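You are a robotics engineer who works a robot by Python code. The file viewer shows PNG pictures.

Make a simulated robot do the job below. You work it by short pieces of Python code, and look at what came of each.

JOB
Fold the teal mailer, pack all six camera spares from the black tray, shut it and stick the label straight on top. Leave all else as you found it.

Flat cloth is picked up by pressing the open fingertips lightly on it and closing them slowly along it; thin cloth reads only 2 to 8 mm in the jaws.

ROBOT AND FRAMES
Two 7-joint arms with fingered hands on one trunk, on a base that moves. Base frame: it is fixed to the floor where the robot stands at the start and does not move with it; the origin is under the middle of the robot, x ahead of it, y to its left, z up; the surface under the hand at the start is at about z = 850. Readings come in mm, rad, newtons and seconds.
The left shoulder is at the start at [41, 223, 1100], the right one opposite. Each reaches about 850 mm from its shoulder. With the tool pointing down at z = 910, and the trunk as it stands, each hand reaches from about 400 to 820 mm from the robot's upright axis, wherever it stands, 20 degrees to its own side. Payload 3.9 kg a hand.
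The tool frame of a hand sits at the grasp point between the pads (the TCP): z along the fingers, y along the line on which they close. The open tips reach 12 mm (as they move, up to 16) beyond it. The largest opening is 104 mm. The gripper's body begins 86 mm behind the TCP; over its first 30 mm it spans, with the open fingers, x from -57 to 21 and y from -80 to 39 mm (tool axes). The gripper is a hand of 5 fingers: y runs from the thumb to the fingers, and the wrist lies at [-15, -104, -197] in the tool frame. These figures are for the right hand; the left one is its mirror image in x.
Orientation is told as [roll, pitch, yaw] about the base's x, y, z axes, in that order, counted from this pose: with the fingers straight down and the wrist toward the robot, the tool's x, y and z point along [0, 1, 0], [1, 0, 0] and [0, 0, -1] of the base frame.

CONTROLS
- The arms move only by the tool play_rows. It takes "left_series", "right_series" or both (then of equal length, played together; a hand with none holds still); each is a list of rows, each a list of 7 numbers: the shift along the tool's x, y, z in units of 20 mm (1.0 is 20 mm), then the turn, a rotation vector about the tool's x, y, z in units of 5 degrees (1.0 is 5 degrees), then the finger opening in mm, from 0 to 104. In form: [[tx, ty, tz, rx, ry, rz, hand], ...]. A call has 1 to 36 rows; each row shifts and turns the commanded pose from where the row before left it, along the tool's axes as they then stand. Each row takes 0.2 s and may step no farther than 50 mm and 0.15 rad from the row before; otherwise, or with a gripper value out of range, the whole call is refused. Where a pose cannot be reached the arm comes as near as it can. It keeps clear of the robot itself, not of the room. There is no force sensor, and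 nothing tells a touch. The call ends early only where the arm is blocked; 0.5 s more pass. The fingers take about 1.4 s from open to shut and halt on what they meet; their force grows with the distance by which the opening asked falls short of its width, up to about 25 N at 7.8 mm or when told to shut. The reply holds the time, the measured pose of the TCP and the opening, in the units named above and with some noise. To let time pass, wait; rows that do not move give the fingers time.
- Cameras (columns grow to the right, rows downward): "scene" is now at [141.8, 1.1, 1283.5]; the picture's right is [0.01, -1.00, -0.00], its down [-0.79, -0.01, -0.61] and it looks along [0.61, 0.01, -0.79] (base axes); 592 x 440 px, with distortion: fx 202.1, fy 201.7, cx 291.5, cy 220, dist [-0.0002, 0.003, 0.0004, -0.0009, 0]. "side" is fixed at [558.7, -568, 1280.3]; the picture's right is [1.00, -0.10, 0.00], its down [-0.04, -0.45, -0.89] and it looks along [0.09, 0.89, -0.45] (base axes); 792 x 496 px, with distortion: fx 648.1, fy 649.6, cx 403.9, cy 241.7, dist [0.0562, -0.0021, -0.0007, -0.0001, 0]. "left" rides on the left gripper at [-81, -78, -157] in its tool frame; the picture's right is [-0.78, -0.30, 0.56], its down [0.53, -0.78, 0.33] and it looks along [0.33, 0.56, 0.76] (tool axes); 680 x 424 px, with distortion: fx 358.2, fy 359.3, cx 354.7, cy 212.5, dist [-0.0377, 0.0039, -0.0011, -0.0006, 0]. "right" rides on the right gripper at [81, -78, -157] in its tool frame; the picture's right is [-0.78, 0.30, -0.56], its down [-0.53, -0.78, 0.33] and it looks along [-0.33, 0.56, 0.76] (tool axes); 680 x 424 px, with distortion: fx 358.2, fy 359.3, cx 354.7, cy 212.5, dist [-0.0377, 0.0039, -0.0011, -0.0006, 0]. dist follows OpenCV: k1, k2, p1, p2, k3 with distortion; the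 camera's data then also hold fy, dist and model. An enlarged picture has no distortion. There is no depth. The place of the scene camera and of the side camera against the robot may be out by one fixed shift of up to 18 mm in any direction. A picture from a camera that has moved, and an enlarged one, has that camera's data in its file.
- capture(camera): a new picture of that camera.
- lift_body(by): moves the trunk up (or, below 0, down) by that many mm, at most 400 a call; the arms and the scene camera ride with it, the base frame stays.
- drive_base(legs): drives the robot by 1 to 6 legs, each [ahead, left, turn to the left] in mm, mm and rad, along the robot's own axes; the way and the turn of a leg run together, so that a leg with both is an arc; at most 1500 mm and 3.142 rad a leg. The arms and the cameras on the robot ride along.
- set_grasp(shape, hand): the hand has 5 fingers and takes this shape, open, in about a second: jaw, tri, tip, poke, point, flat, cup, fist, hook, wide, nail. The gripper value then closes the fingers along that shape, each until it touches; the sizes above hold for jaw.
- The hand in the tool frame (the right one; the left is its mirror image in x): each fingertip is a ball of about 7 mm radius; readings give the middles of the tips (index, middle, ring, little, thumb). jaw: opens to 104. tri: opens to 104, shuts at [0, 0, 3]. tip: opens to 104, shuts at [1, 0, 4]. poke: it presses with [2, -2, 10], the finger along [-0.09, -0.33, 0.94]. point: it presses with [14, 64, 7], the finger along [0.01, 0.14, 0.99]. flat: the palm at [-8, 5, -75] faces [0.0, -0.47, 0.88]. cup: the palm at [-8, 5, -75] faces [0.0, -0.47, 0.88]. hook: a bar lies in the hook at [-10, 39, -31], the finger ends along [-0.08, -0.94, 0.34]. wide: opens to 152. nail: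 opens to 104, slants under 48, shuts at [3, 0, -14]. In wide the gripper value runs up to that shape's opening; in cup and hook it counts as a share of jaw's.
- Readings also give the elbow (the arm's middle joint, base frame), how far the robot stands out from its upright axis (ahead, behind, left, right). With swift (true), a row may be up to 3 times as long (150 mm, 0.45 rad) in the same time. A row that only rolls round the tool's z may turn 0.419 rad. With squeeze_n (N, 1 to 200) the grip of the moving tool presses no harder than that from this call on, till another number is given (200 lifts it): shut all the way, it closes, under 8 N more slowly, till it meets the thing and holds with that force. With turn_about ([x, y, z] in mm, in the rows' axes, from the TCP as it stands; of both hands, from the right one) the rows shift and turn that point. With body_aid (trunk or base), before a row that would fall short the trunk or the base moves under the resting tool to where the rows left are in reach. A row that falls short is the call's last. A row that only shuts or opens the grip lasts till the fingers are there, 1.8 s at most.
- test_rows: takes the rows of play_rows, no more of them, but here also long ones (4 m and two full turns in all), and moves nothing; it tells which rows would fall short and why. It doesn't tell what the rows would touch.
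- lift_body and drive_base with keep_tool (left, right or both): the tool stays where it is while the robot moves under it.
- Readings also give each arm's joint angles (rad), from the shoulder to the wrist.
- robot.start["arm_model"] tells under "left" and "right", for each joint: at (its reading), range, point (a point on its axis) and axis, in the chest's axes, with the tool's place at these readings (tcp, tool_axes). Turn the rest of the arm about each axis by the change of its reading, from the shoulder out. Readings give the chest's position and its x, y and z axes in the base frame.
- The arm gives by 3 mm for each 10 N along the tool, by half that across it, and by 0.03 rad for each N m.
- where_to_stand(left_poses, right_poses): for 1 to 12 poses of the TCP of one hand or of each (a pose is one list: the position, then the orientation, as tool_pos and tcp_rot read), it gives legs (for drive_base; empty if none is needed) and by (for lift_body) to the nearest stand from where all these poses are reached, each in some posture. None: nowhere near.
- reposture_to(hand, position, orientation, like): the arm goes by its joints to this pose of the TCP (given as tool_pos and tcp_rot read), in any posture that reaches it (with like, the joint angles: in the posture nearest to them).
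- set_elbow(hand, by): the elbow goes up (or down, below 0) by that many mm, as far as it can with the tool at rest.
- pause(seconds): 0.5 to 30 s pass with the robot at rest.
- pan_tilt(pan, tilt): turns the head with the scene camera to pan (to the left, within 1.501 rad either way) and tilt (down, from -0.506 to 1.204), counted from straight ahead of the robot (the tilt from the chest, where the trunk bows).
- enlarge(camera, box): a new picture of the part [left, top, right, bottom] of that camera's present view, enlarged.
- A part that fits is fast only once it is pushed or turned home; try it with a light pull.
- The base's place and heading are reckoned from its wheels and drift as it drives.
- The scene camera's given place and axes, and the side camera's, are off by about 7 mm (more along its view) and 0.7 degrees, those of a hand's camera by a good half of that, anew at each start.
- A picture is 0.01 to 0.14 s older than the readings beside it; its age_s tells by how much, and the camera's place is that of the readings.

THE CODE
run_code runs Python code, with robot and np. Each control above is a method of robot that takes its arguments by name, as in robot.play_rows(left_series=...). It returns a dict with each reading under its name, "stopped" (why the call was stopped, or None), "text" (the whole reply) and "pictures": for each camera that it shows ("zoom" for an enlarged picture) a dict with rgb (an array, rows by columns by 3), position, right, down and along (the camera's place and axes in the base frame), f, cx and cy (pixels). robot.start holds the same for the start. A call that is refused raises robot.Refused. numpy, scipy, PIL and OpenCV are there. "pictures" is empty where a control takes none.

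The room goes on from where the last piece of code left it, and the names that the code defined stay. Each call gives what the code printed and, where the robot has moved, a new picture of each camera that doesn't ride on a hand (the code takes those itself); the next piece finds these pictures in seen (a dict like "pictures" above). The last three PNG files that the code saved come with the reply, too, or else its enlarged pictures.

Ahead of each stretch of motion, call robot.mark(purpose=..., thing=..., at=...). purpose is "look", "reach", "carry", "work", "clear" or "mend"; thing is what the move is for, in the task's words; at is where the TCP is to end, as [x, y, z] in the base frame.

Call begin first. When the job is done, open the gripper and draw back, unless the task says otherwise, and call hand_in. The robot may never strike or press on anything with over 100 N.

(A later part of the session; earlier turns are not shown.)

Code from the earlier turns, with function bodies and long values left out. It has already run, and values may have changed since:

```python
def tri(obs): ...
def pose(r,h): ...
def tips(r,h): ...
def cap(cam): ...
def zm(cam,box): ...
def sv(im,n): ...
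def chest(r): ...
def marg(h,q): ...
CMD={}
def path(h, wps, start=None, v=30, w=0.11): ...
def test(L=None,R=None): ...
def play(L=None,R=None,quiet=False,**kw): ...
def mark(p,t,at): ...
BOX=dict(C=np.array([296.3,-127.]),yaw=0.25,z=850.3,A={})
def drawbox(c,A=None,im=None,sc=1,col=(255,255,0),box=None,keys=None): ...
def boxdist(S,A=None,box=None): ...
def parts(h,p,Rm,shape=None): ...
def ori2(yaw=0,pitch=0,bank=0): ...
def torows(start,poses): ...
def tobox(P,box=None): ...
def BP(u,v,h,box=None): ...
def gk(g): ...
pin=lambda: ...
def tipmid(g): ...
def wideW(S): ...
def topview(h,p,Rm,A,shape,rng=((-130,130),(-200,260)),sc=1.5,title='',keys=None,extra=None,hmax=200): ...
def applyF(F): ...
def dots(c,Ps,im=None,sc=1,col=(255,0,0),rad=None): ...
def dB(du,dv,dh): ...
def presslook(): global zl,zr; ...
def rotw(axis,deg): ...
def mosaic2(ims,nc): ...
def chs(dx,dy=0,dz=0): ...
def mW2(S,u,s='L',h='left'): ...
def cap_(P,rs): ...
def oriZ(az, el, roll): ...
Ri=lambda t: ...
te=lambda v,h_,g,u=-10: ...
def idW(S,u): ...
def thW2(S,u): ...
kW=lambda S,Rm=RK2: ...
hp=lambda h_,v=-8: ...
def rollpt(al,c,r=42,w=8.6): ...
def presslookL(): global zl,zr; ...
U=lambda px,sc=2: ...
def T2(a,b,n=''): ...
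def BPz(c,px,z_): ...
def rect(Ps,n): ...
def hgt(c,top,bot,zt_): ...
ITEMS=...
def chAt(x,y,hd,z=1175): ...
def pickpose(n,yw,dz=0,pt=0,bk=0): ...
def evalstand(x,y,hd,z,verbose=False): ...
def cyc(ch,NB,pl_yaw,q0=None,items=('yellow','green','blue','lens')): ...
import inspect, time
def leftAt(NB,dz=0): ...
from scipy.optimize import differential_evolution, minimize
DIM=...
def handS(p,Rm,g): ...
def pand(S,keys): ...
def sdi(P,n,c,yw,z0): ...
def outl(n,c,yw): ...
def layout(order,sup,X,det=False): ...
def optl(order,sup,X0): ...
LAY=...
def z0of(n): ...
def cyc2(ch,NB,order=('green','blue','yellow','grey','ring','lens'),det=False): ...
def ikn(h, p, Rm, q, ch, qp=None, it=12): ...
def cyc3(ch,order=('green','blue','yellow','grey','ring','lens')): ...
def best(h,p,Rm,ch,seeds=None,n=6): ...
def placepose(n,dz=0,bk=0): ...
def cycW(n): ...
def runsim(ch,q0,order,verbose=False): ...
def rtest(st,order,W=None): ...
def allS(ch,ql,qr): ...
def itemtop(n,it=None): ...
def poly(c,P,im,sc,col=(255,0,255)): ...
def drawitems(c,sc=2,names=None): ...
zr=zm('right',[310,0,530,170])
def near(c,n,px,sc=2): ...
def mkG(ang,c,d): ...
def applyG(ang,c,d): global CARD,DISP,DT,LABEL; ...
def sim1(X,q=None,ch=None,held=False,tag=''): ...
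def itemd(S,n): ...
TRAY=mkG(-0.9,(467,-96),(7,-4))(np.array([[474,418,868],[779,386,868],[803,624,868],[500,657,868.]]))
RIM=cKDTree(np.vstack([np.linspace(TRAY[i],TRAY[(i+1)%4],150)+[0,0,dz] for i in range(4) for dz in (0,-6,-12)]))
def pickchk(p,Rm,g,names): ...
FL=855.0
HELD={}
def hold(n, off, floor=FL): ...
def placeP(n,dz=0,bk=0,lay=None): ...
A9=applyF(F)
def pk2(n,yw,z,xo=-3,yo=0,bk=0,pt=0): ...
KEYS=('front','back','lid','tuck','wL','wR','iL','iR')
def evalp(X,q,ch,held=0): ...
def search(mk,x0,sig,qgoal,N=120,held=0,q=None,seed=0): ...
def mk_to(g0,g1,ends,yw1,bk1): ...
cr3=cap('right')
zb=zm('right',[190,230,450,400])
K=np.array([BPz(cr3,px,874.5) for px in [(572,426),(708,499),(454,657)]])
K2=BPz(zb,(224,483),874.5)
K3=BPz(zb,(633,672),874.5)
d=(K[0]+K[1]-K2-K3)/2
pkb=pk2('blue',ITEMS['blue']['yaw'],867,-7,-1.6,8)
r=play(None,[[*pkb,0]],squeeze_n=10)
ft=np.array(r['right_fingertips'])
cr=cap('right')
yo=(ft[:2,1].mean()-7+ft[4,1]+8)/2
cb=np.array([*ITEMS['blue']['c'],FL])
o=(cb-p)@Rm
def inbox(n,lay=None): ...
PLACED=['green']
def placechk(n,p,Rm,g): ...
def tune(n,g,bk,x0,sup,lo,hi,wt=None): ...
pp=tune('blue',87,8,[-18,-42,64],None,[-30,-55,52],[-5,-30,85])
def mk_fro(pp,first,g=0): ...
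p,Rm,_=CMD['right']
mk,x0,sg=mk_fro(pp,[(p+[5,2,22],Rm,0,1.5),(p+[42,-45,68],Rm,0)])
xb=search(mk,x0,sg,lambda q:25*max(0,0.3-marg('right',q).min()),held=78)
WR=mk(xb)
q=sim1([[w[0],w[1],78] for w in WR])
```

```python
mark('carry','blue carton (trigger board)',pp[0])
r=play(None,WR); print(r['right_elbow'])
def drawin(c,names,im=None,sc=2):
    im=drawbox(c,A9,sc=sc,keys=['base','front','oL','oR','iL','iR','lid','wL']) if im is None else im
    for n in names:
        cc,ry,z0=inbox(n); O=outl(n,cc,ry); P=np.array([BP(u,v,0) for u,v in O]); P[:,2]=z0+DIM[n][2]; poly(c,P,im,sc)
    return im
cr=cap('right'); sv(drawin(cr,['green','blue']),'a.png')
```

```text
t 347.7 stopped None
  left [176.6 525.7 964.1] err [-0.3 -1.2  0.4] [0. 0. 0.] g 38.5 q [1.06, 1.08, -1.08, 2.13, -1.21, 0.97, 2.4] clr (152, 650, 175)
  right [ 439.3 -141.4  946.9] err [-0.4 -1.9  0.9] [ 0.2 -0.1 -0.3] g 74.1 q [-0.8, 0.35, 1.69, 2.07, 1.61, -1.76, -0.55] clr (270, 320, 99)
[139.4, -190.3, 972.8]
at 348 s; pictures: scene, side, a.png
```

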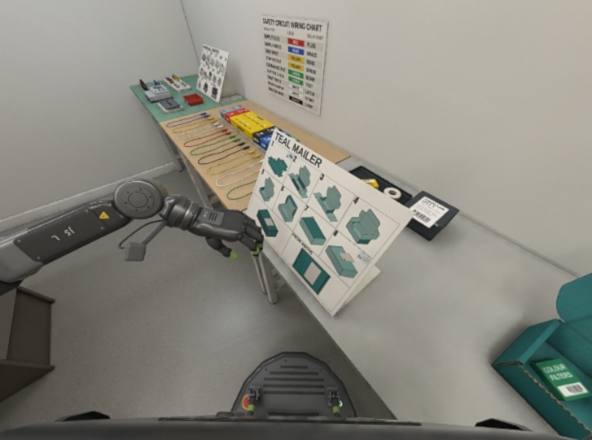

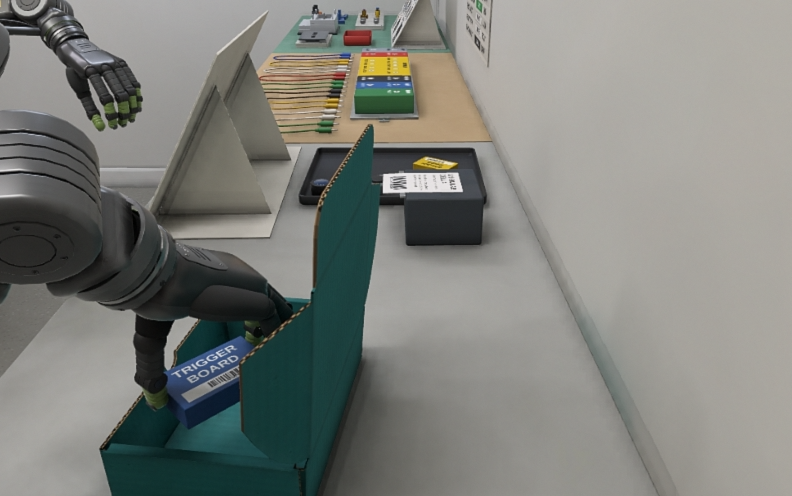

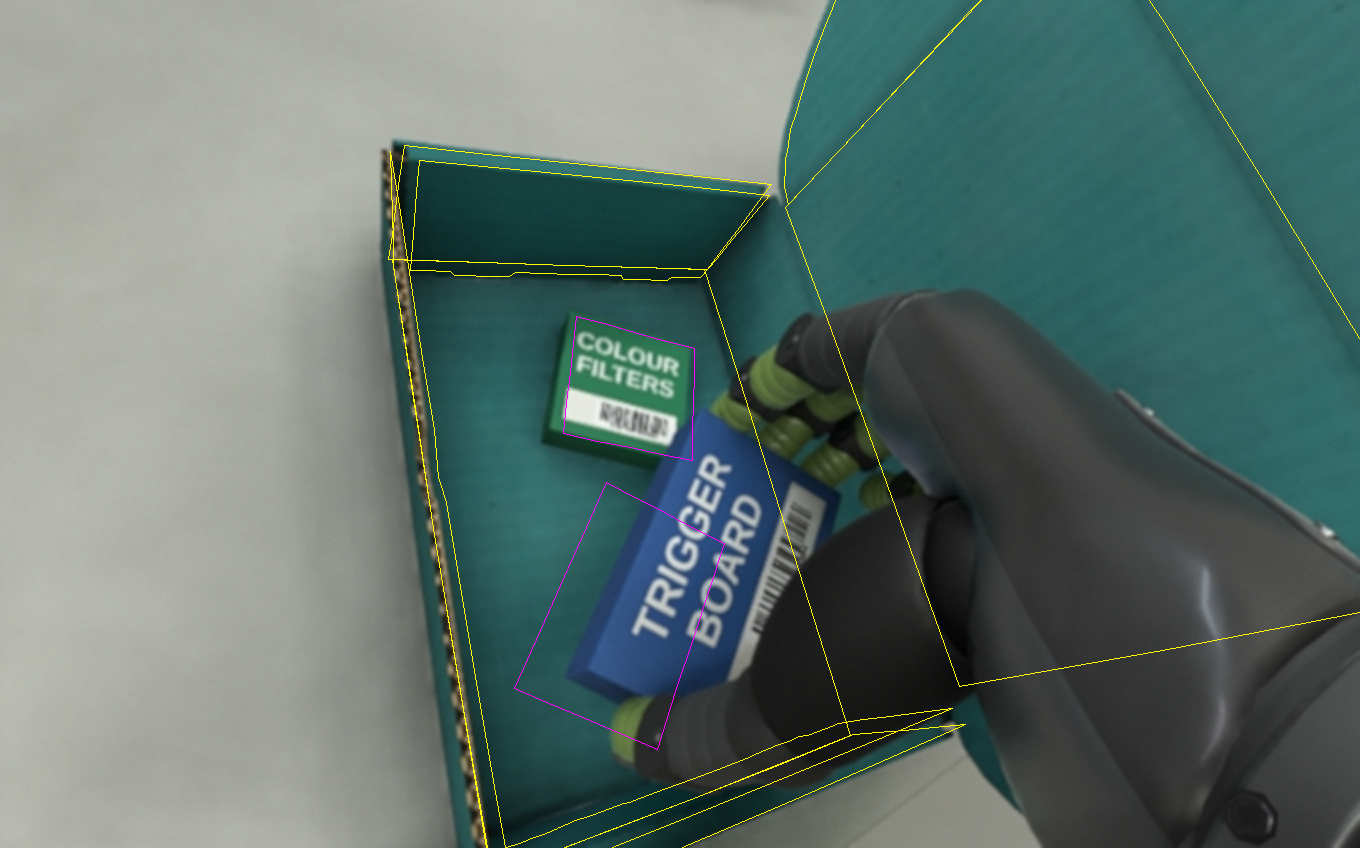

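```python
BOX['C']=BOX['C']+dB(-1.5,1.2,0)[:2]
pp=placeP('blue',0.2,8)
WR=path('right',[(pp[0]+[0,0,45],pp[1],0,1.5),(*pp,0,2.5)])
r=play(None,WR+[[*pp,87]]); print(r['right_elbow'],r['right_fingertips']); PLACED.append('blue')
cr=cap('right'); sv(drawin(cr,['green','blue']),'a.png')
ITEMS['grey'].update(c=[621.0,448.5])
pky=pk2('yellow',49.1,867,-5,0,0); print(pickchk(*pky,61,['yellow','ring','grey']))
mk,x0,sg=mk_to(87,61,[(pky[0]+[-45,-75,80],pky[1],61),(pky[0]+[-3,-4,32],pky[1],61),(*pky,61,2)],49,0)
xb=search(mk,x0,sg,lambda q:8*abs(q[2]+0.9)); WR=mk(xb); q=sim1(WR); test(None,WR)
```

```text
t 350.4 stopped None
  left [176.3 525.7 964.2] err [-0.6 -1.2  0.5] [0. 0. 0.] g 38.5 q [1.06, 1.08, -1.08, 2.13, -1.21, 0.97, 2.4] clr (153, 650, 175)
  right [ 437.8 -138.2  869.5] err [-0.7 -0.2  0.8] [ 0.1  0.  -0.3] g 85.7 q [-0.73, 0.23, 1.53, 2.02, 1.46, -1.66, -0.72] clr (270, 321, 69)
[114.7, -161.2, 947.0] [[6.2, 50.6, 3.6], [-10.9, 49.4, 3.5], [-26.7, 51.1, 0.0], [-43.5, 51.6, -15.7], [0.2, -52.0, 3.0]]
{'yellow': 7.7, 'ring': 46.0, 'grey': 60.2, 'rim': 21.7, 'disp': 101}
[-18.0, 74.0, 78.0, 7.0, -1.0, 598.0, 970.0, 50.0, -4.0, 9.0] {'s': 13.18, 'm': 0.23, 'card': 57.0, 'box': 26.0, 'disp': 29.0, 'tab': 52.0, 'dq': 0.33, 'q2': 1.31, 'q': [1.21, 0.33, -0.71, 0.61, 0.74, -0.98, 0.05]}
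 rows 30 marg (0.23, 3, 9) card (57, 18) box (5, 'iL', 10) disp 29 table 52 err 0 dq 0.33 elbow [ 470.  209. 1065.] [ 1.21  0.33 -0.71  0.61  0.74 -0.98  0.05]
every row is in reach
right fingertips at the last pose, as now bent (base frame): [[755.0, 569.0, 867.0], [768.0, 557.0, 867.0], [780.0, 547.0, 871.0], [792.0, 536.0, 887.0], [692.0, 487.0, 868.0]]
at 350 s; pictures: scene, side, a.png
```

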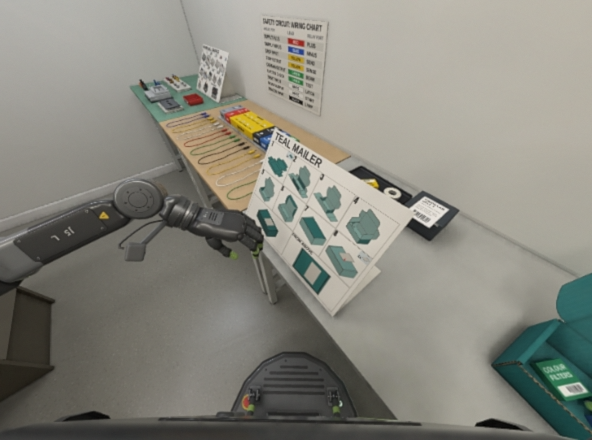

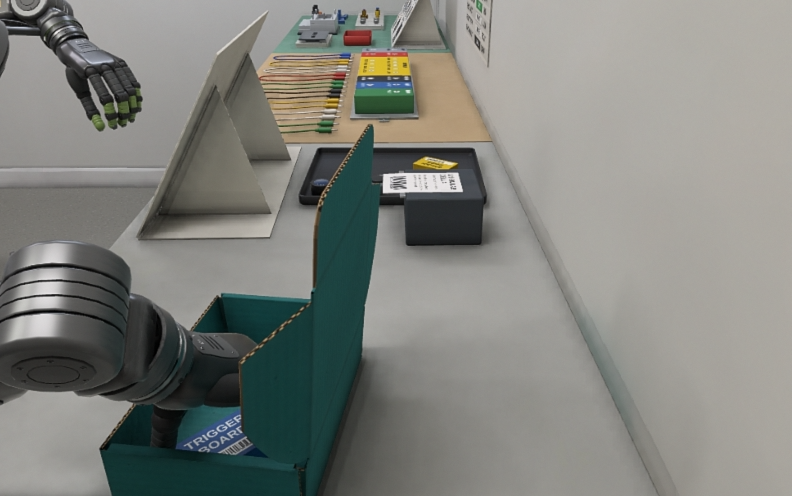

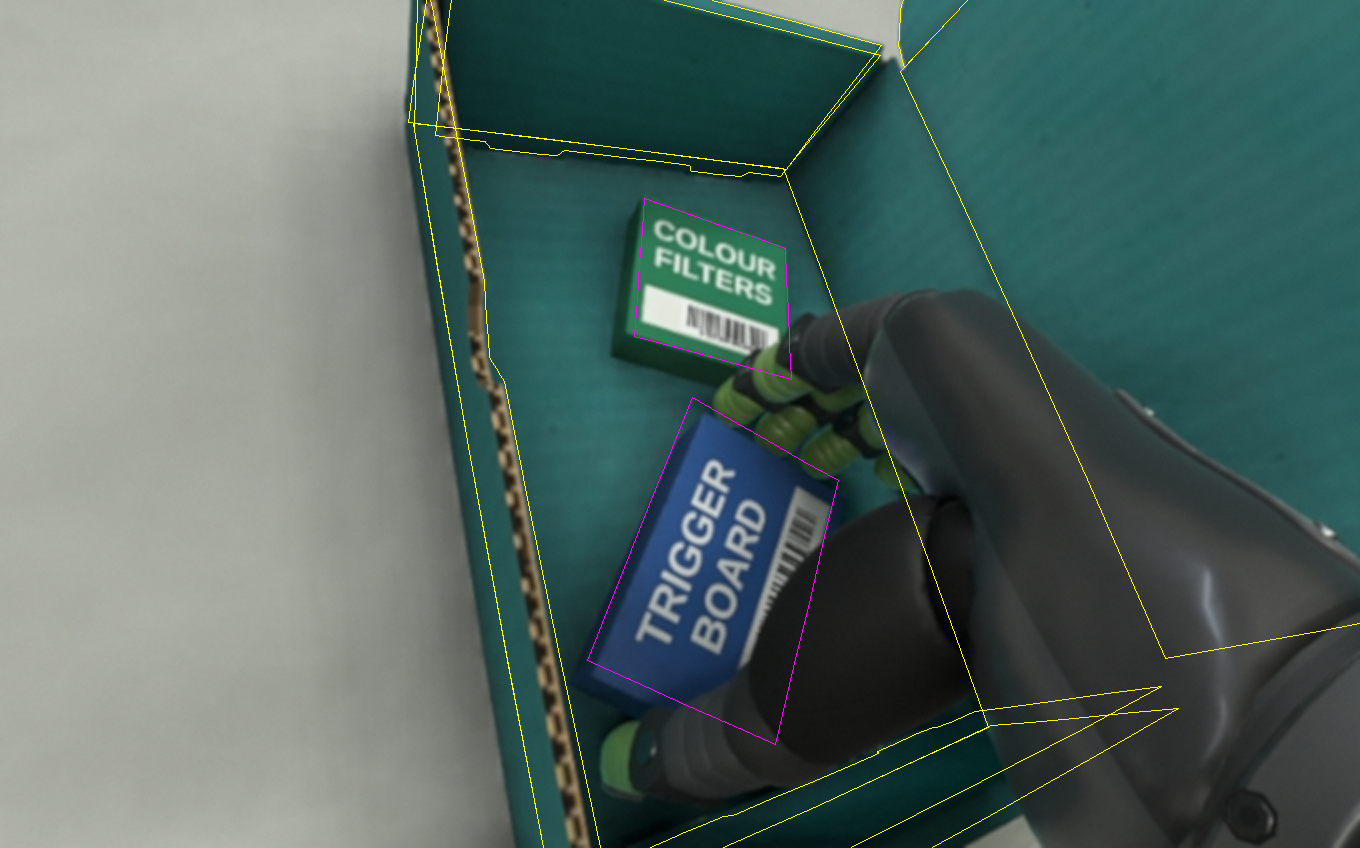

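```python
src=inspect.getsource(evalp).replace("if x[0][2]<935 and x[0][1]<100: continue","if x[0][1]<100 and x[0][2]<935 and min(np.linalg.norm(x[0][:2]-X[0][0][:2]),np.linalg.norm(x[0][:2]-X[-1][0][:2]))<6: continue").replace("if 30<x[0][1]<380:","if -20<x[0][1]<380:")
exec(src)
K=[BPz(cr,px,871.7) for px in [(706,414),(588,677)]]; print(tobox(K).round(1), outl('blue',*inbox('blue')[:2])[::4].round(1))
mk,x0,sg=mk_to(87,61,[(pky[0]+[-45,-75,80],pky[1],61),(pky[0]+[-3,-4,32],pky[1],61),(*pky,61,2)],49,0)
x0[2]=62; x0[1]=104
xb=search(mk,x0,sg,lambda q:8*abs(q[2]+0.9)); WR=mk(xb); q=sim1(WR); test(None,WR)
print([(round(w[0][1]),round(w[0][2])) for w in WR])
```

```text
[[-11.1  -3.3  20.9]
 [-61.3 -64.8  20.9]] [[-14.    2.3]
 [-60.6 -61. ]
 [-18.8 -91.9]
 [ 27.8 -28.6]]
[-1.0, 99.0, 65.0, 1.0, -1.0, 605.0, 968.0, 60.0, -9.0, 10.0] {'s': 15.66, 'm': 0.22, 'card': 59.0, 'box': 23.0, 'disp': 24.0, 'tab': 51.0, 'dq': 0.34, 'q2': 1.3, 'q': [1.21, 0.33, -0.73, 0.61, 0.75, -0.98, 0.06]}
 rows 26 marg (0.22, 3, 8) card (59, 25) box (10, 'iR', 0) disp 24 table 51 err 0 dq 0.34 elbow [ 470.  209. 1066.] [ 1.21  0.33 -0.73  0.61  0.75 -0.98  0.06]
every row is in reach
right fingertips at the last pose, as now bent (base frame): [[755.0, 569.0, 867.0], [767.0, 557.0, 867.0], [780.0, 547.0, 871.0], [792.0, 537.0, 887.0], [692.0, 487.0, 868.0]]
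[(-138, 889), (-138, 913), (-135, 940), (-128, 946), (-103, 947), (-66, 948), (-22, 948), (19, 949), (54, 950), (89, 952), (123, 955), (158, 958), (193, 961), (228, 963), (262, 966), (295, 967), (328, 968), (359, 967), (391, 963), (421, 957), (450, 950), (483, 936), (513, 915), (524, 897), (526, 880), (527, 870)]
at 350 s; pictures: scene, side
```

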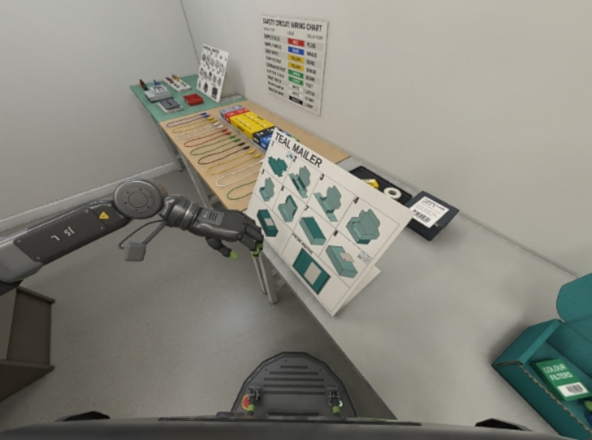

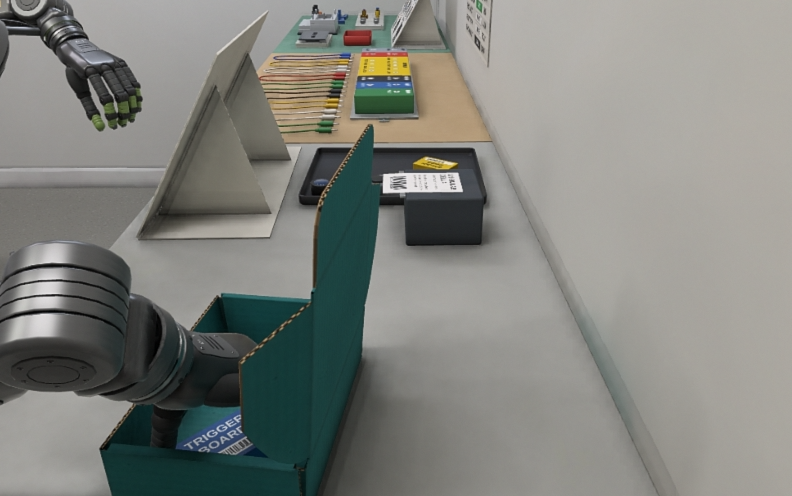

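```python
LAY['blue']=(-15.8,-49.5,51,None)
mark('reach','yellow carton (spacer rings)',pky[0])
r=play(None,WR+[[*pky,0]],squeeze_n=10); ft=np.array(r['right_fingertips']); print(ft.tolist())
cr=cap('right'); sv(drawitems(cr,2,['yellow','ring','grey']),'a.png')
p,Rm=pose(r,'right'); yo=(ft[:2,1].mean()-7+ft[4,1]+8)/2
o=(np.array([*ITEMS['yellow']['c'],FL])-p)@Rm; o[1]=yo; HELD.update(n='yellow',off=o); print(o)
DIM['yellow']=(45,69,18.3,0,12)
pp=tune('yellow',60,0,[-14,-42,70],'blue',[-25,-55,52],[0,-30,85],wt=lambda x:0.05*np.hypot(x[0]+15,x[1]+47))
```

```text
t 358.5 stopped None
  left [177.9 528.4 963.9] err [1.  1.5 0.2] [-0.1  0.1 -0. ] g 38.5 q [1.06, 1.08, -1.08, 2.13, -1.21, 0.96, 2.4] clr (153, 651, 174)
  right [725.9 525.9 869.9] err [ 0.2 -0.9 -0.1] [-0.   0.1 -0.2] g 39.6 q [1.18, 0.34, -0.67, 0.67, 0.7, -1.01, 0.07] clr (64, 82, 79)
[[5.7, 25.6, 3.6], [-11.4, 26.4, 3.7], [-27.3, 24.8, 0.0], [-42.6, 21.6, -11.8], [1.4, -28.2, 3.7]]
[-4.305 -0.6   14.895]
yellow (-11.5, -41.6, 68.1, 'blue') [ 445.  -137.1  886.9] {'green': 19.1, 'blue': 4.5, 'ext': [[-52.0, -75.0], [29.0, -8.0]], 'iR': 14.0}
at 359 s; pictures: scene, side, a.png
```

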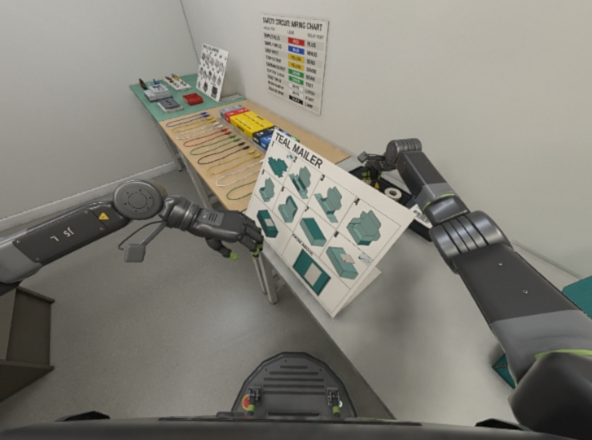

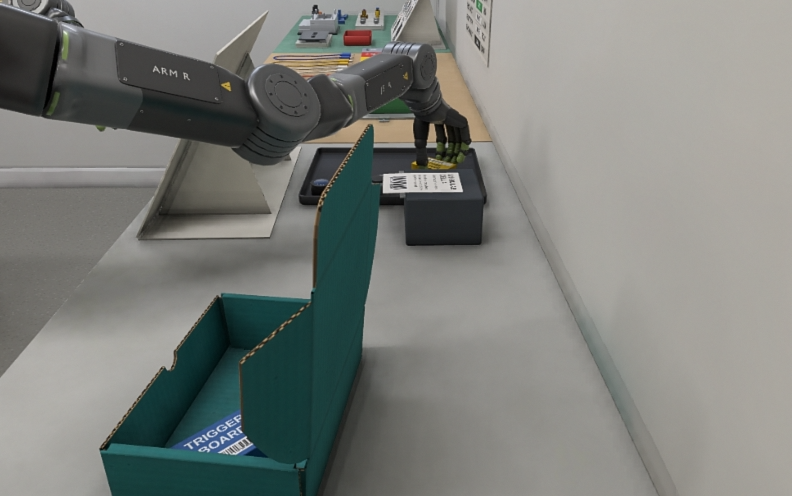

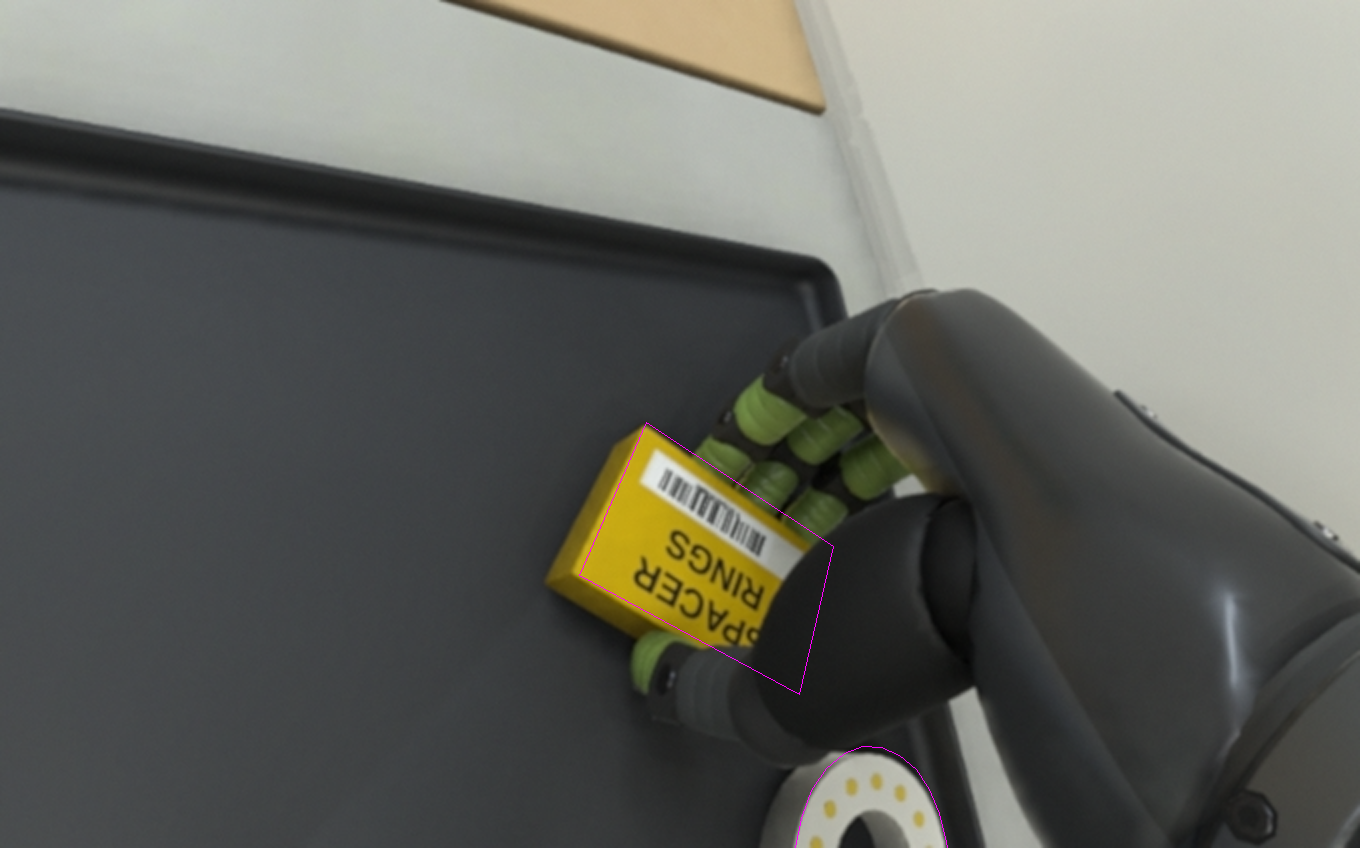

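```python
pp=placeP('yellow',1.5,0)
def withdown(mk,pp):
    def mk2(x):
        X=mk(x); return X
    return mk2
def mk_fro(pp,first,g=0,down=True):
    p,Rm,_=CMD['right']; y0=np.degrees(np.arctan2(Rm[1,1],Rm[0,1])); y1=np.degrees(np.arctan2(pp[1][1,1],pp[1][0,1])); top=max(946,pp[0][2]+40)
    tail=[(np.r_[pp[0][:2],top]+dB(0,14,0),pp[1],g),(np.r_[pp[0][:2],top-22],pp[1],g,1),(*pp,g,max(2,(top-22-pp[0][2])/18))] if down else [(np.r_[pp[0][:2],top],pp[1],g)]
    def mk(x):
        return path('right',first+[(np.array([x[5],330,x[6]]),ori2(x[7],x[8],x[9]),g),(BP(x[0],140,x[1]),ori2(x[2],x[3],x[4]),g)]+tail,v=42,w=0.12)
    return mk,[-5,104,y1*0.8+y0*0.2+5,0,0,600,970,y1*0.3+y0*0.7+8,-8,4],[12,8,10,6,6,12,8,10,6,6]
p,Rm,_=CMD['right']
mk,x0,sg=mk_fro(pp,[(p+[-3,-4,30],Rm,0,1.7),(p+[-45,-75,82],Rm,0)])
xb=search(mk,x0,sg,lambda q:25*max(0,0.3-marg('right',q).min()),held=46); WR=mk(xb)
q=sim1([[w[0],w[1],46] for w in WR]); test(None,WR)
print([(round(w[0][1]),round(w[0][2])) for w in WR])
```

```text
[-3.0, 104.0, 57.0, 4.0, 2.0, 599.0, 974.0, 60.0, -4.0, 10.0] {'s': 17.15, 'm': 0.21, 'card': 62.0, 'box': 23.0, 'disp': 25.0, 'tab': 49.0, 'dq': 0.36, 'q2': 1.3, 'q': [-0.72, 0.29, 1.55, 2.04, 1.49, -1.74, -0.93]}
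 rows 23 marg (0.21, 3, 14) card (62, 0) box (17, 'iR', 22) disp 32 table 49 err 0 dq 0.36 elbow [ 134. -168.  948.] [-0.72  0.29  1.55  2.04  1.49 -1.74 -0.93]
every row is in reach
right fingertips at the last pose, as now bent (base frame): [[454.0, -112.0, 885.0], [468.0, -122.0, 885.0], [481.0, -133.0, 889.0], [492.0, -144.0, 901.0], [426.0, -160.0, 886.0]]
[(525, 885), (521, 904), (495, 929), (459, 949), (427, 959), (395, 967), (361, 973), (327, 974), (291, 974), (254, 972), (217, 969), (178, 966), (139, 963), (100, 960), (62, 957), (23, 954), (-20, 953), (-64, 951), (-102, 949), (-126, 945), (-137, 922), (-137, 901), (-137, 888)]
at 359 s; pictures: scene, side
```

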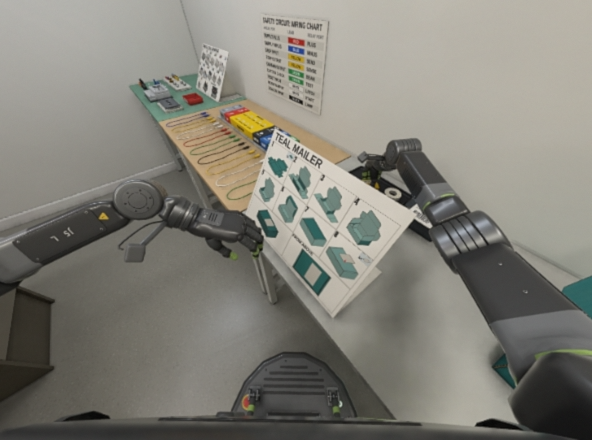

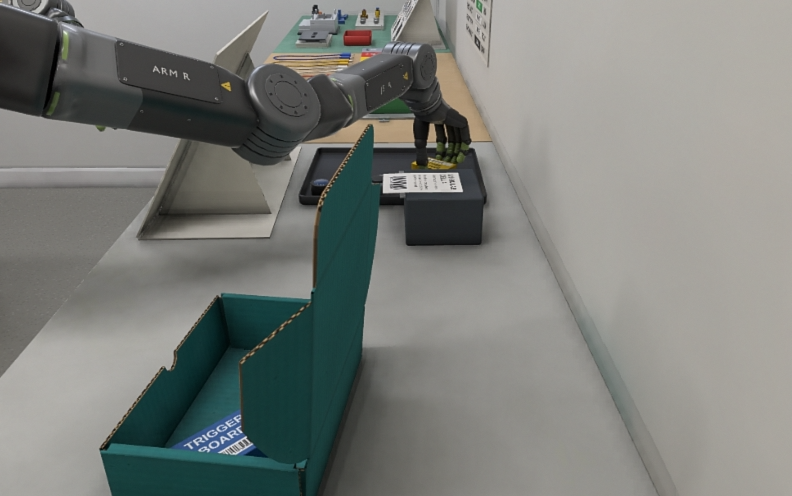

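```python
mark('carry','yellow carton (spacer rings)',pp[0])
r=play(None,WR)
if not r['stopped'] and r['right_grip_width']>30:
    r=play(None,[[*pp,60]]); PLACED.append('yellow')
cr=cap('right'); sv(drawin(cr,['green','blue','yellow']),'a.png'); print(r['right_fingertips'])
```

```text
t 364.4 stopped None
  left [176.6 527.  963.7] err [-0.3  0.1  0. ] [0. 0. 0.] g 38.5 q [1.06, 1.08, -1.07, 2.13, -1.21, 0.97, 2.4] clr (153, 651, 174)
  right [ 443.7 -136.6  889.8] err [-1.3  0.5  1.7] [ 0.  -0.2  0. ] g 39.1 q [-0.74, 0.29, 1.55, 2.04, 1.51, -1.72, -0.92] clr (269, 319, 71)
t 365.9 stopped None
  left [176.6 527.  963.7] err [-0.3  0.1  0. ] [0. 0. 0.] g 38.5 q [1.06, 1.08, -1.07, 2.13, -1.21, 0.97, 2.4] clr (153, 651, 174)
  right [ 444.  -136.8  889.3] err [-1.   0.3  1.2] [ 0.  -0.2  0. ] g 60.5 q [-0.74, 0.29, 1.55, 2.04, 1.51, -1.72, -0.92] clr (269, 319, 71)
[[6.5, 36.6, 3.7], [-10.9, 37.4, 4.0], [-27.7, 37.2, -0.1], [-41.7, 39.1, -11.6], [0.1, -38.4, 3.9]]
at 366 s; pictures: scene, side, a.png
```

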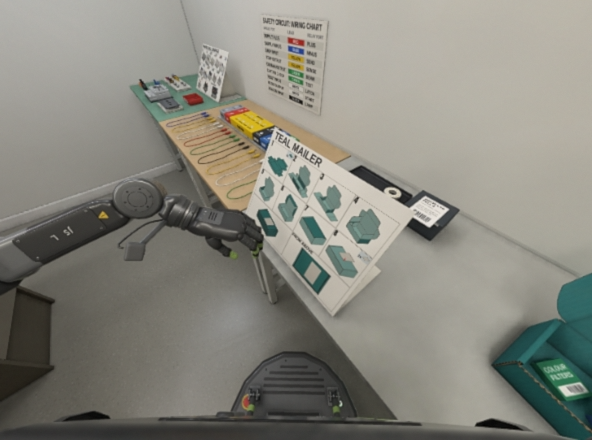

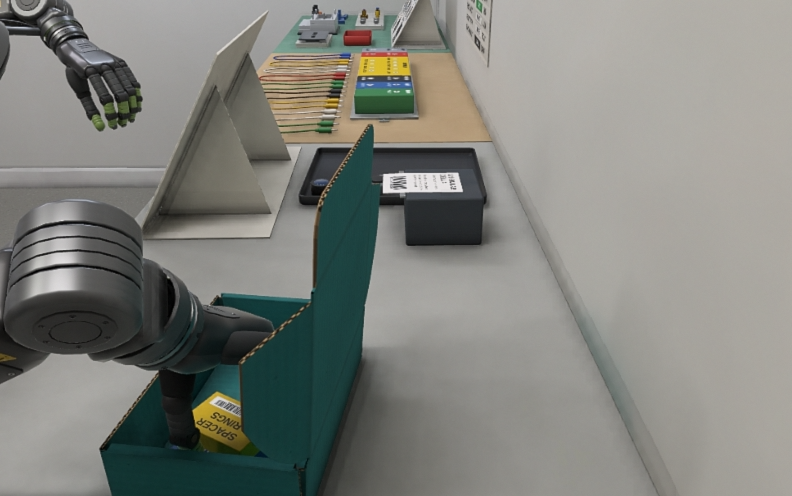

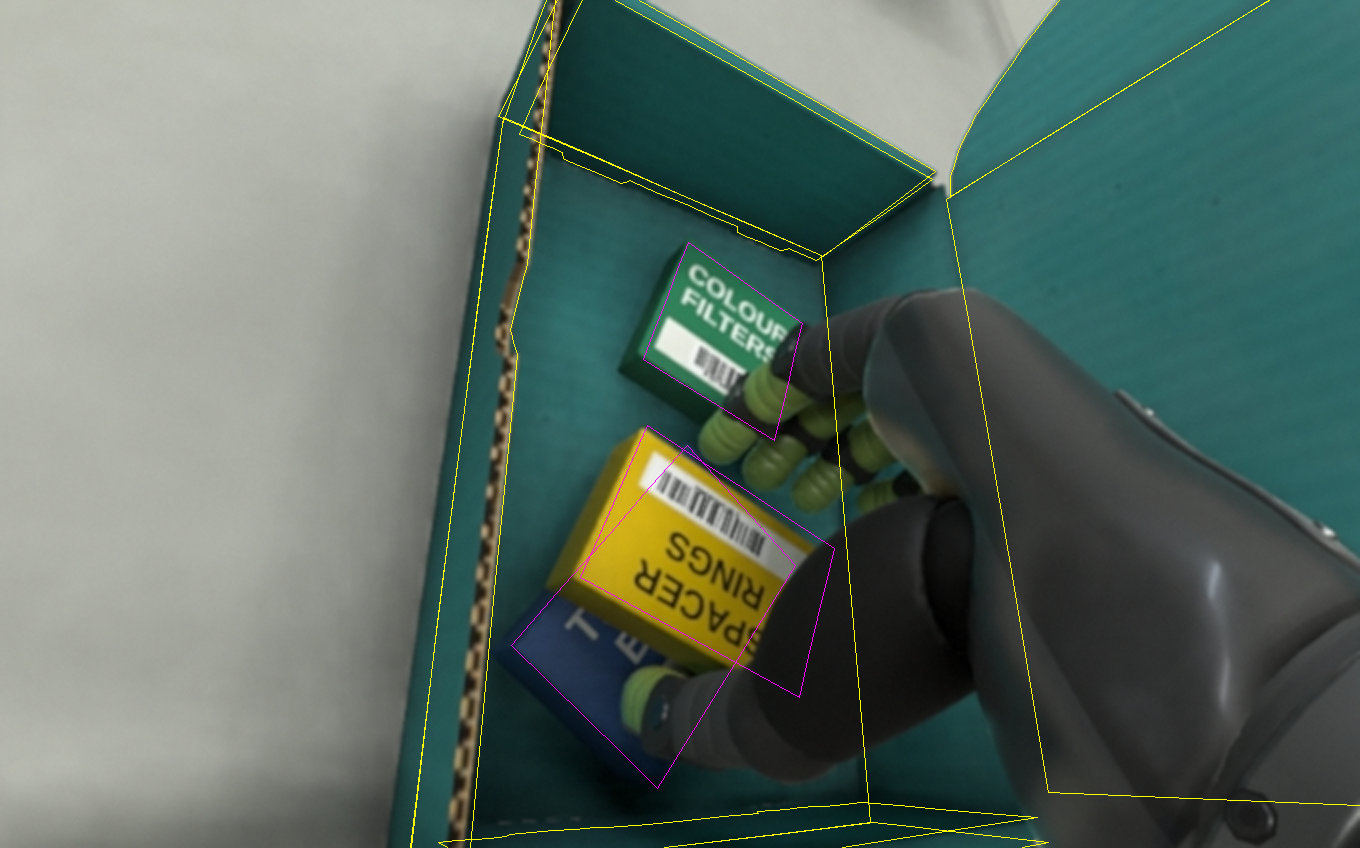

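```python
ITEMS['lens']['c']=[525.3,440.3]
pkl=pk2('lens',128,874,-2.5,0,0); upl=(pkl[0]+[8,6,30],pkl[1])
mk,x0,sg=mk_to(60,48,[(*upl,48)],128,0)
x0=[-4,102,68,0,0,575,968,108,-5,0]
xb=search(mk,x0,sg,lambda q:8*abs(q[2]+1.0),N=140); WR=mk(xb); q=sim1(WR); test(None,WR)
print([(round(w[0][0]),round(w[0][1]),round(w[0][2])) for w in WR])
sim1(path('right',[(*pkl,46)],start=[*upl,46],v=10),q)
```

```text
[-10.0, 98.0, 69.0, 1.0, 1.0, 562.0, 968.0, 104.0, -4.0, -4.0] {'s': 14.05, 'm': 0.22, 'card': 76.0, 'box': 23.0, 'disp': 49.0, 'tab': 50.0, 'dq': 0.46, 'q2': 1.4, 'q': [0.97, 0.6, -0.65, 1.34, 1.46, -1.54, -0.96]}
 rows 21 marg (0.22, 5, 2) card (76, 18) box (18, 'iR', 0) disp 49 table 50 err 0 dq 0.46 elbow [ 485.  108. 1020.] [ 0.97  0.6  -0.65  1.34  1.46 -1.54 -0.96]
every row is in reach
right fingertips at the last pose, as now bent (base frame): [[504.0, 470.0, 904.0], [518.0, 481.0, 904.0], [530.0, 490.0, 908.0], [541.0, 501.0, 920.0], [555.0, 415.0, 905.0]]
[(445, -137, 903), (445, -137, 921), (443, -135, 940), (444, -128, 946), (451, -103, 947), (463, -64, 948), (476, -20, 948), (488, 22, 949), (498, 58, 950), (508, 93, 952), (519, 130, 955), (530, 166, 958), (541, 202, 961), (549, 238, 964), (556, 272, 966), (561, 305, 968), (562, 336, 968), (557, 369, 957), (548, 402, 939), (538, 429, 919), (531, 445, 907)]
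 rows 4 marg (0.48, 5, 0) card (86, 0) box (999,) disp 65 table 86 err 0 dq 0.02 elbow [ 479.   96. 1006.] [ 0.9   0.61 -0.65  1.37  1.45 -1.49 -0.98]
at 366 s; pictures: scene, side
```

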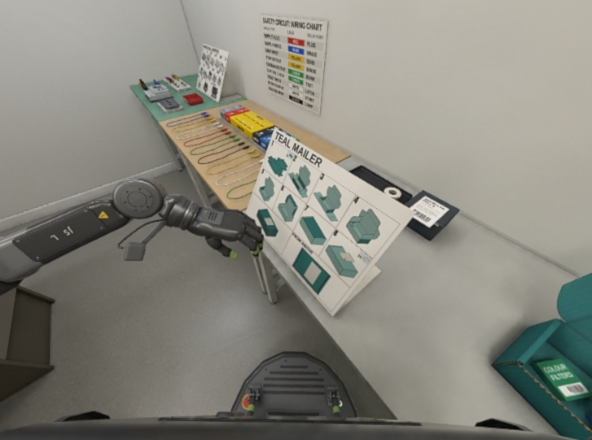

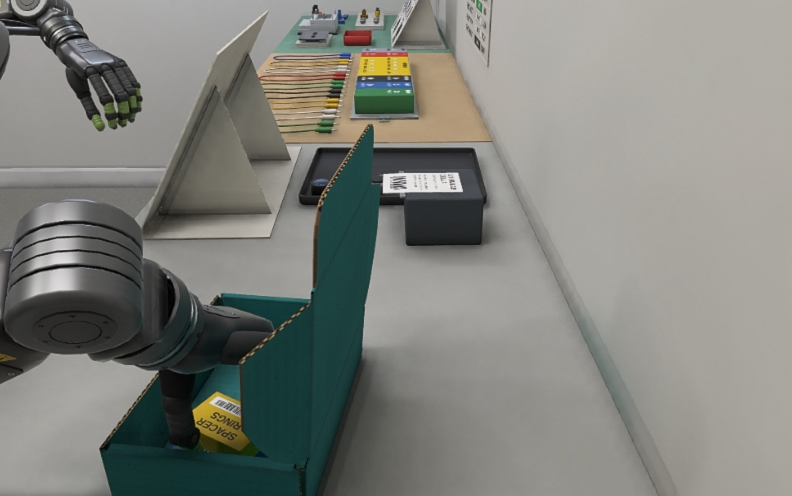

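```python
src=src.replace("10*max(0,q2-1.3)","40*max(0,q2-1.24)"); exec(src)
xb=search(mk,xb,sg,lambda q:4*abs(q[2]+1.0),N=120,seed=1); WR=mk(xb); q=sim1(WR)
o=evalp(WR,np.array(r['right_joint angles']),chest(r))
t=robot.test_rows(right_series=torows(CMD['right'],WR))['text']; print(t[:60])
if o['q2']<1.36 and o['box']>17 and t.startswith('every row'):
    mark('reach','lens',pkl[0]); r=play(None,WR)
    cr4=cap('right'); sv(drawitems(cr4,2,['lens','grey','ring']),'a.png')
    zl=zm('right',[210,220,420,400]); im=drawitems(zl,2,['lens']); poly(zl,TRAY,im,2,(0,255,255)); sv(im,'b.png')
```

```text
[-14.0, 104.0, 72.0, 0.0, 0.0, 542.0, 957.0, 95.0, -15.0, -8.0] {'s': 18.22, 'm': 0.22, 'card': 65.0, 'box': 23.0, 'disp': 61.0, 'tab': 52.0, 'dq': 0.27, 'q2': 1.2, 'q': [0.99, 0.62, -0.69, 1.34, 1.49, -1.51, -0.96]}
 rows 22 marg (0.22, 5, 2) card (65, 18) box (18, 'iR', 0) disp 60 table 52 err 0 dq 0.27 elbow [ 488.  105. 1025.] [ 0.99  0.62 -0.69  1.34  1.49 -1.51 -0.96]
every row is in reach
right fingertips at the last pose, as 
t 371.7 stopped None
  left [176.6 526.7 963.4] err [-0.3 -0.2 -0.3] [-0.1  0.1 -0. ] g 38.5 q [1.06, 1.08, -1.07, 2.13, -1.21, 0.97, 2.4] clr (152, 650, 173)
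  right [530.9 445.2 908.5] err [-0.4  0.4  1.5] [-0.1  0.2  0.1] g 47.9 q [0.99, 0.63, -0.7, 1.36, 1.5, -1.5, -0.95] clr (85, 177, 107)
at 372 s; pictures: scene, side, a.png, b.png
```

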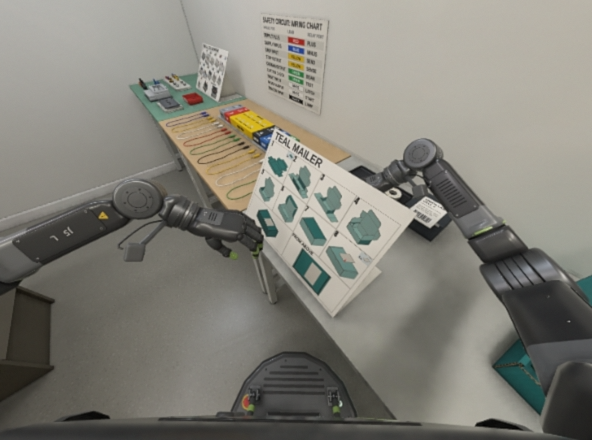

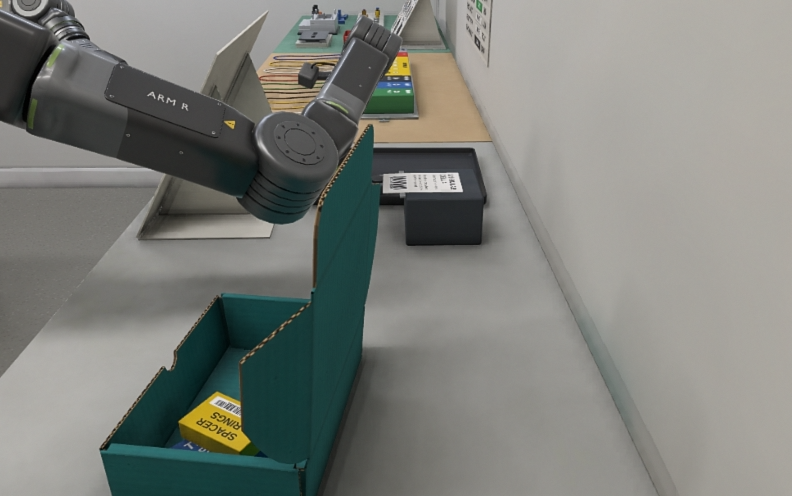

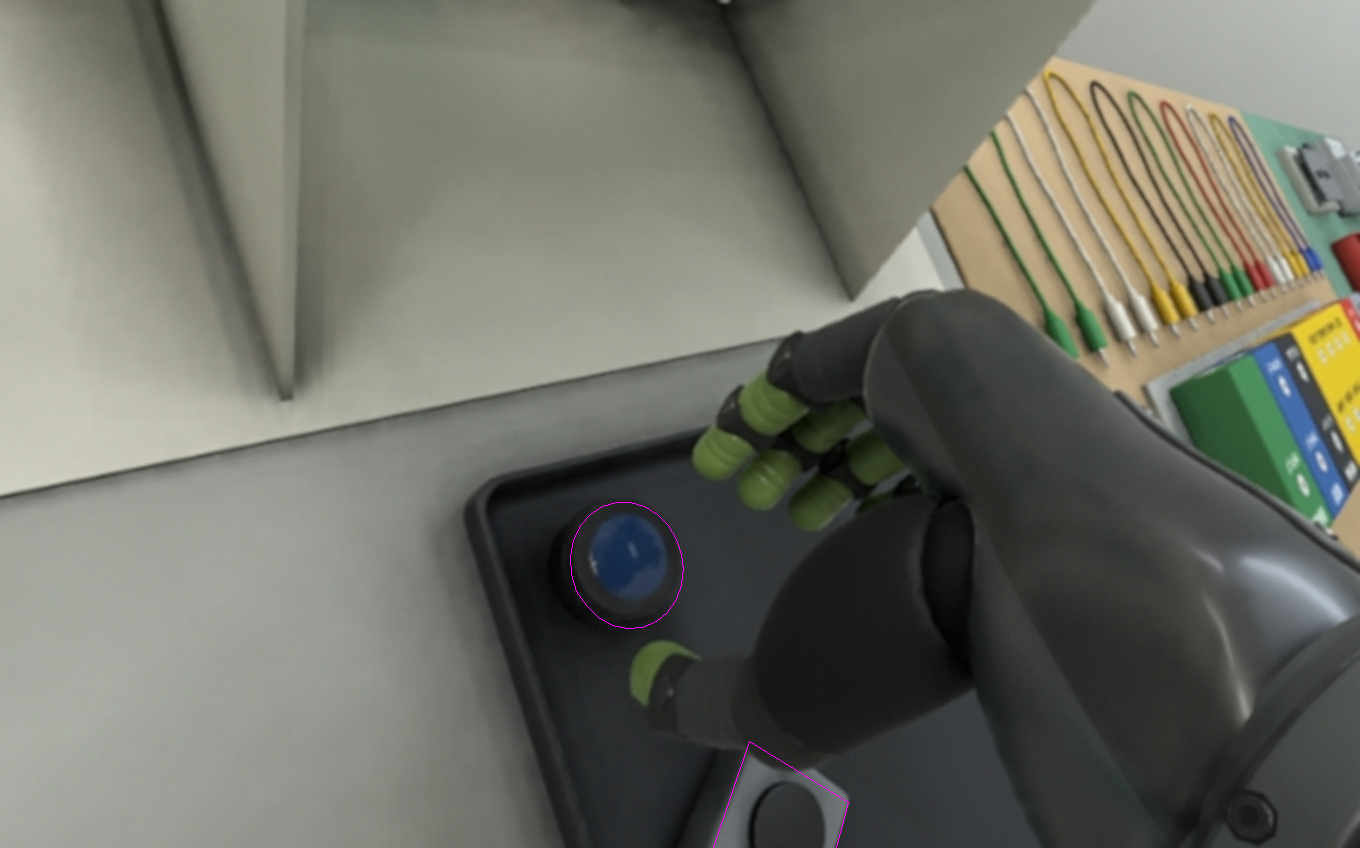

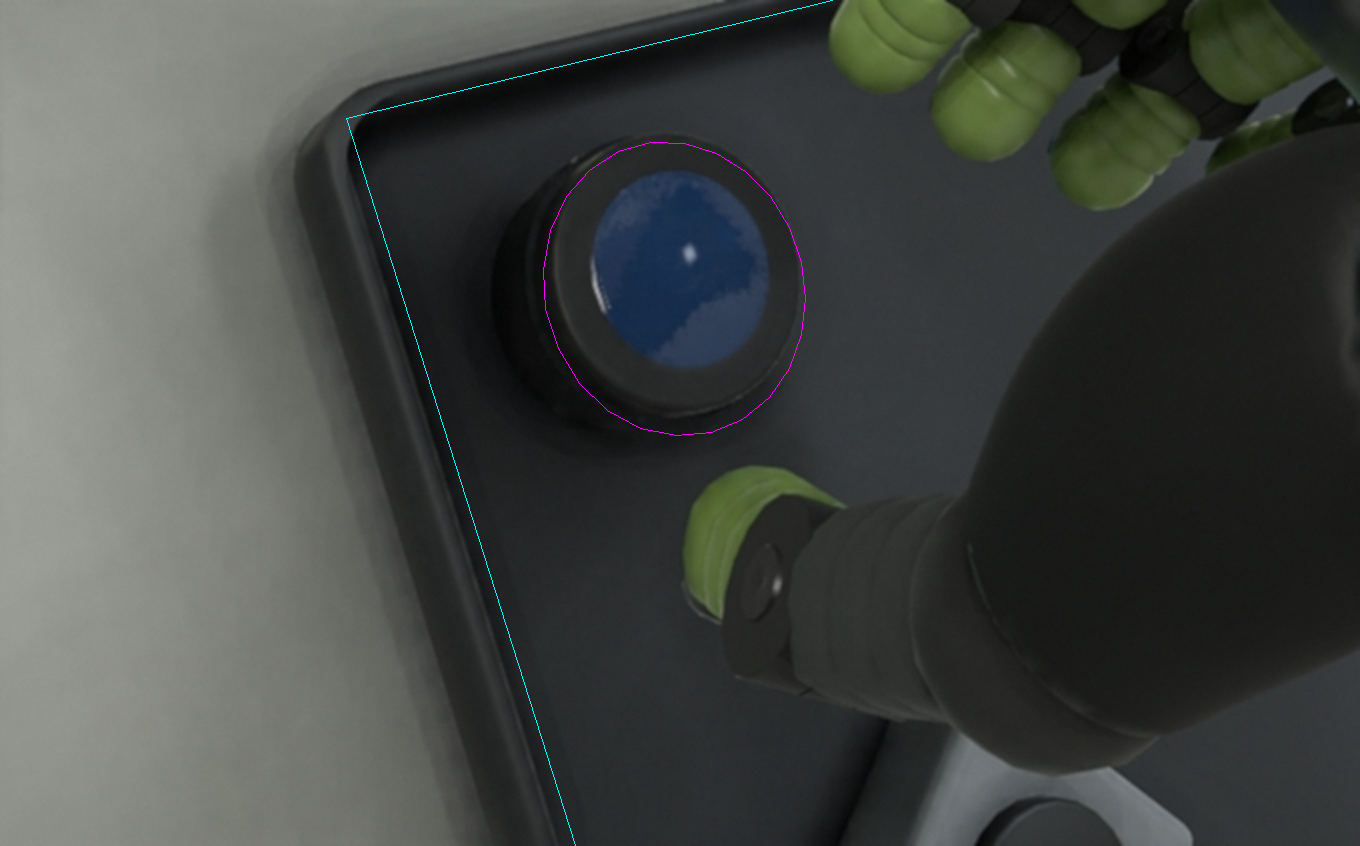

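```python
P,e=tri([(zr,U((405,405),2)),(zl,U((677,274),2))]); print(P,e,BPz(zl,(677,274),878),np.linalg.norm(BPz(zl,(553,274),P[2])-BPz(zl,(801,274),P[2])))
print('rim corner tri',tri([(zr,U((243,410),2)),(zl,U((358,125),2))]))
ITEMS['lens'].update(c=P[:2].tolist(),top=float(P[2]))
for yw in (120,128,135,142):
    for zz in (871,873):
        pk_=pk2('lens',yw,zz,-2.5,0,0); P_=parts('right',*pk_,'j46')
        print(yw,zz,{k:round(float((RIM.query(S[:,:3])[0]-S[:,3]).min()),1) for k,S in P_.items() if k in('index','thumb','mid')},itemd(np.vstack(list(P_.values())),'lens'))
```

```text
[524.192 441.086 876.921] [0.2, 0.2] [524.007 440.572 878.   ] 35.44649025280398
rim corner tri (array([489.524, 414.913, 869.615]), [1.3, 1.3])
120 871 {'index': 0.2, 'mid': 12.8, 'thumb': -1.9} 4.4
120 873 {'index': 1.1, 'mid': 13.5, 'thumb': -0.6} 4.4
128 871 {'index': -2.0, 'mid': 8.9, 'thumb': 0.3} 4.4
128 873 {'index': -0.7, 'mid': 9.8, 'thumb': 1.3} 4.4
135 871 {'index': -3.3, 'mid': 5.9, 'thumb': 2.8} 4.4
135 873 {'index': -1.7, 'mid': 6.8, 'thumb': 3.6} 4.4
142 871 {'index': -4.0, 'mid': 3.3, 'thumb': 5.6} 4.4
142 873 {'index': -2.2, 'mid': 4.0, 'thumb': 6.3} 4.4
at 372 s; pictures: none, as the robot has not moved
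```

```python
ITEMS['lens'].update(w=36,l=36)
pkl=pk2('lens',128,872,1.0,0,0); w1=pk2('lens',128,878,7,0,0)
P_=parts('right',*pkl,'j44'); print({k:round(float((RIM.query(S[:,:3])[0]-S[:,3]).min()),1) for k,S in P_.items()})
WR=path('right',[(*w1,45,2),(*pkl,44,2)])
r=play(None,WR)
err=pose(r,'right')[0]-pkl[0]
if not r['stopped'] and np.abs(err).max()<3:
    r=play(None,[[*pkl,0]],squeeze_n=10)
ft=np.array(r['right_fingertips']); print(ft.tolist())
cr=cap('right'); im=drawitems(cr,2,['lens','grey']); poly(cr,TRAY,im,2,(0,255,255)); sv(im,'a.png')
```

```text
{'index': 1.3, 'mid': 12.2, 'ring': 24.1, 'little': 39.5, 'thumb': 3.7, 'body': 71.2}
t 372.9 stopped None
  left [176.7 526.7 963.5] err [-0.2 -0.2 -0.2] [-0.1  0.1 -0. ] g 38.5 q [1.06, 1.08, -1.07, 2.13, -1.21, 0.97, 2.4] clr (152, 650, 174)
  right [525.3 442.4 874.9] err [ 0.3  0.7 -0.1] [-0.1  0.1  0.1] g 43.7 q [0.92, 0.64, -0.7, 1.37, 1.48, -1.45, -0.98] clr (88, 183, 85)
t 374.1 stopped None
  left [176.7 526.8 963.4] err [-0.2 -0.1 -0.3] [-0.1  0.1 -0. ] g 38.5 q [1.06, 1.08, -1.07, 2.13, -1.21, 0.97, 2.4] clr (152, 650, 174)
  right [525.5 442.5 875. ] err [0.5 0.8 0. ] [-0.1  0.2  0.1] g 30.2 q [0.92, 0.64, -0.7, 1.37, 1.48, -1.45, -0.98] clr (89, 183, 86)
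[[6.5, 21.1, 4.1], [-10.8, 18.5, 4.2], [-27.9, 15.7, 0.2], [-43.1, 15.6, -11.6], [0.3, -27.3, 2.5]]
at 374 s; pictures: scene, side, a.png
```

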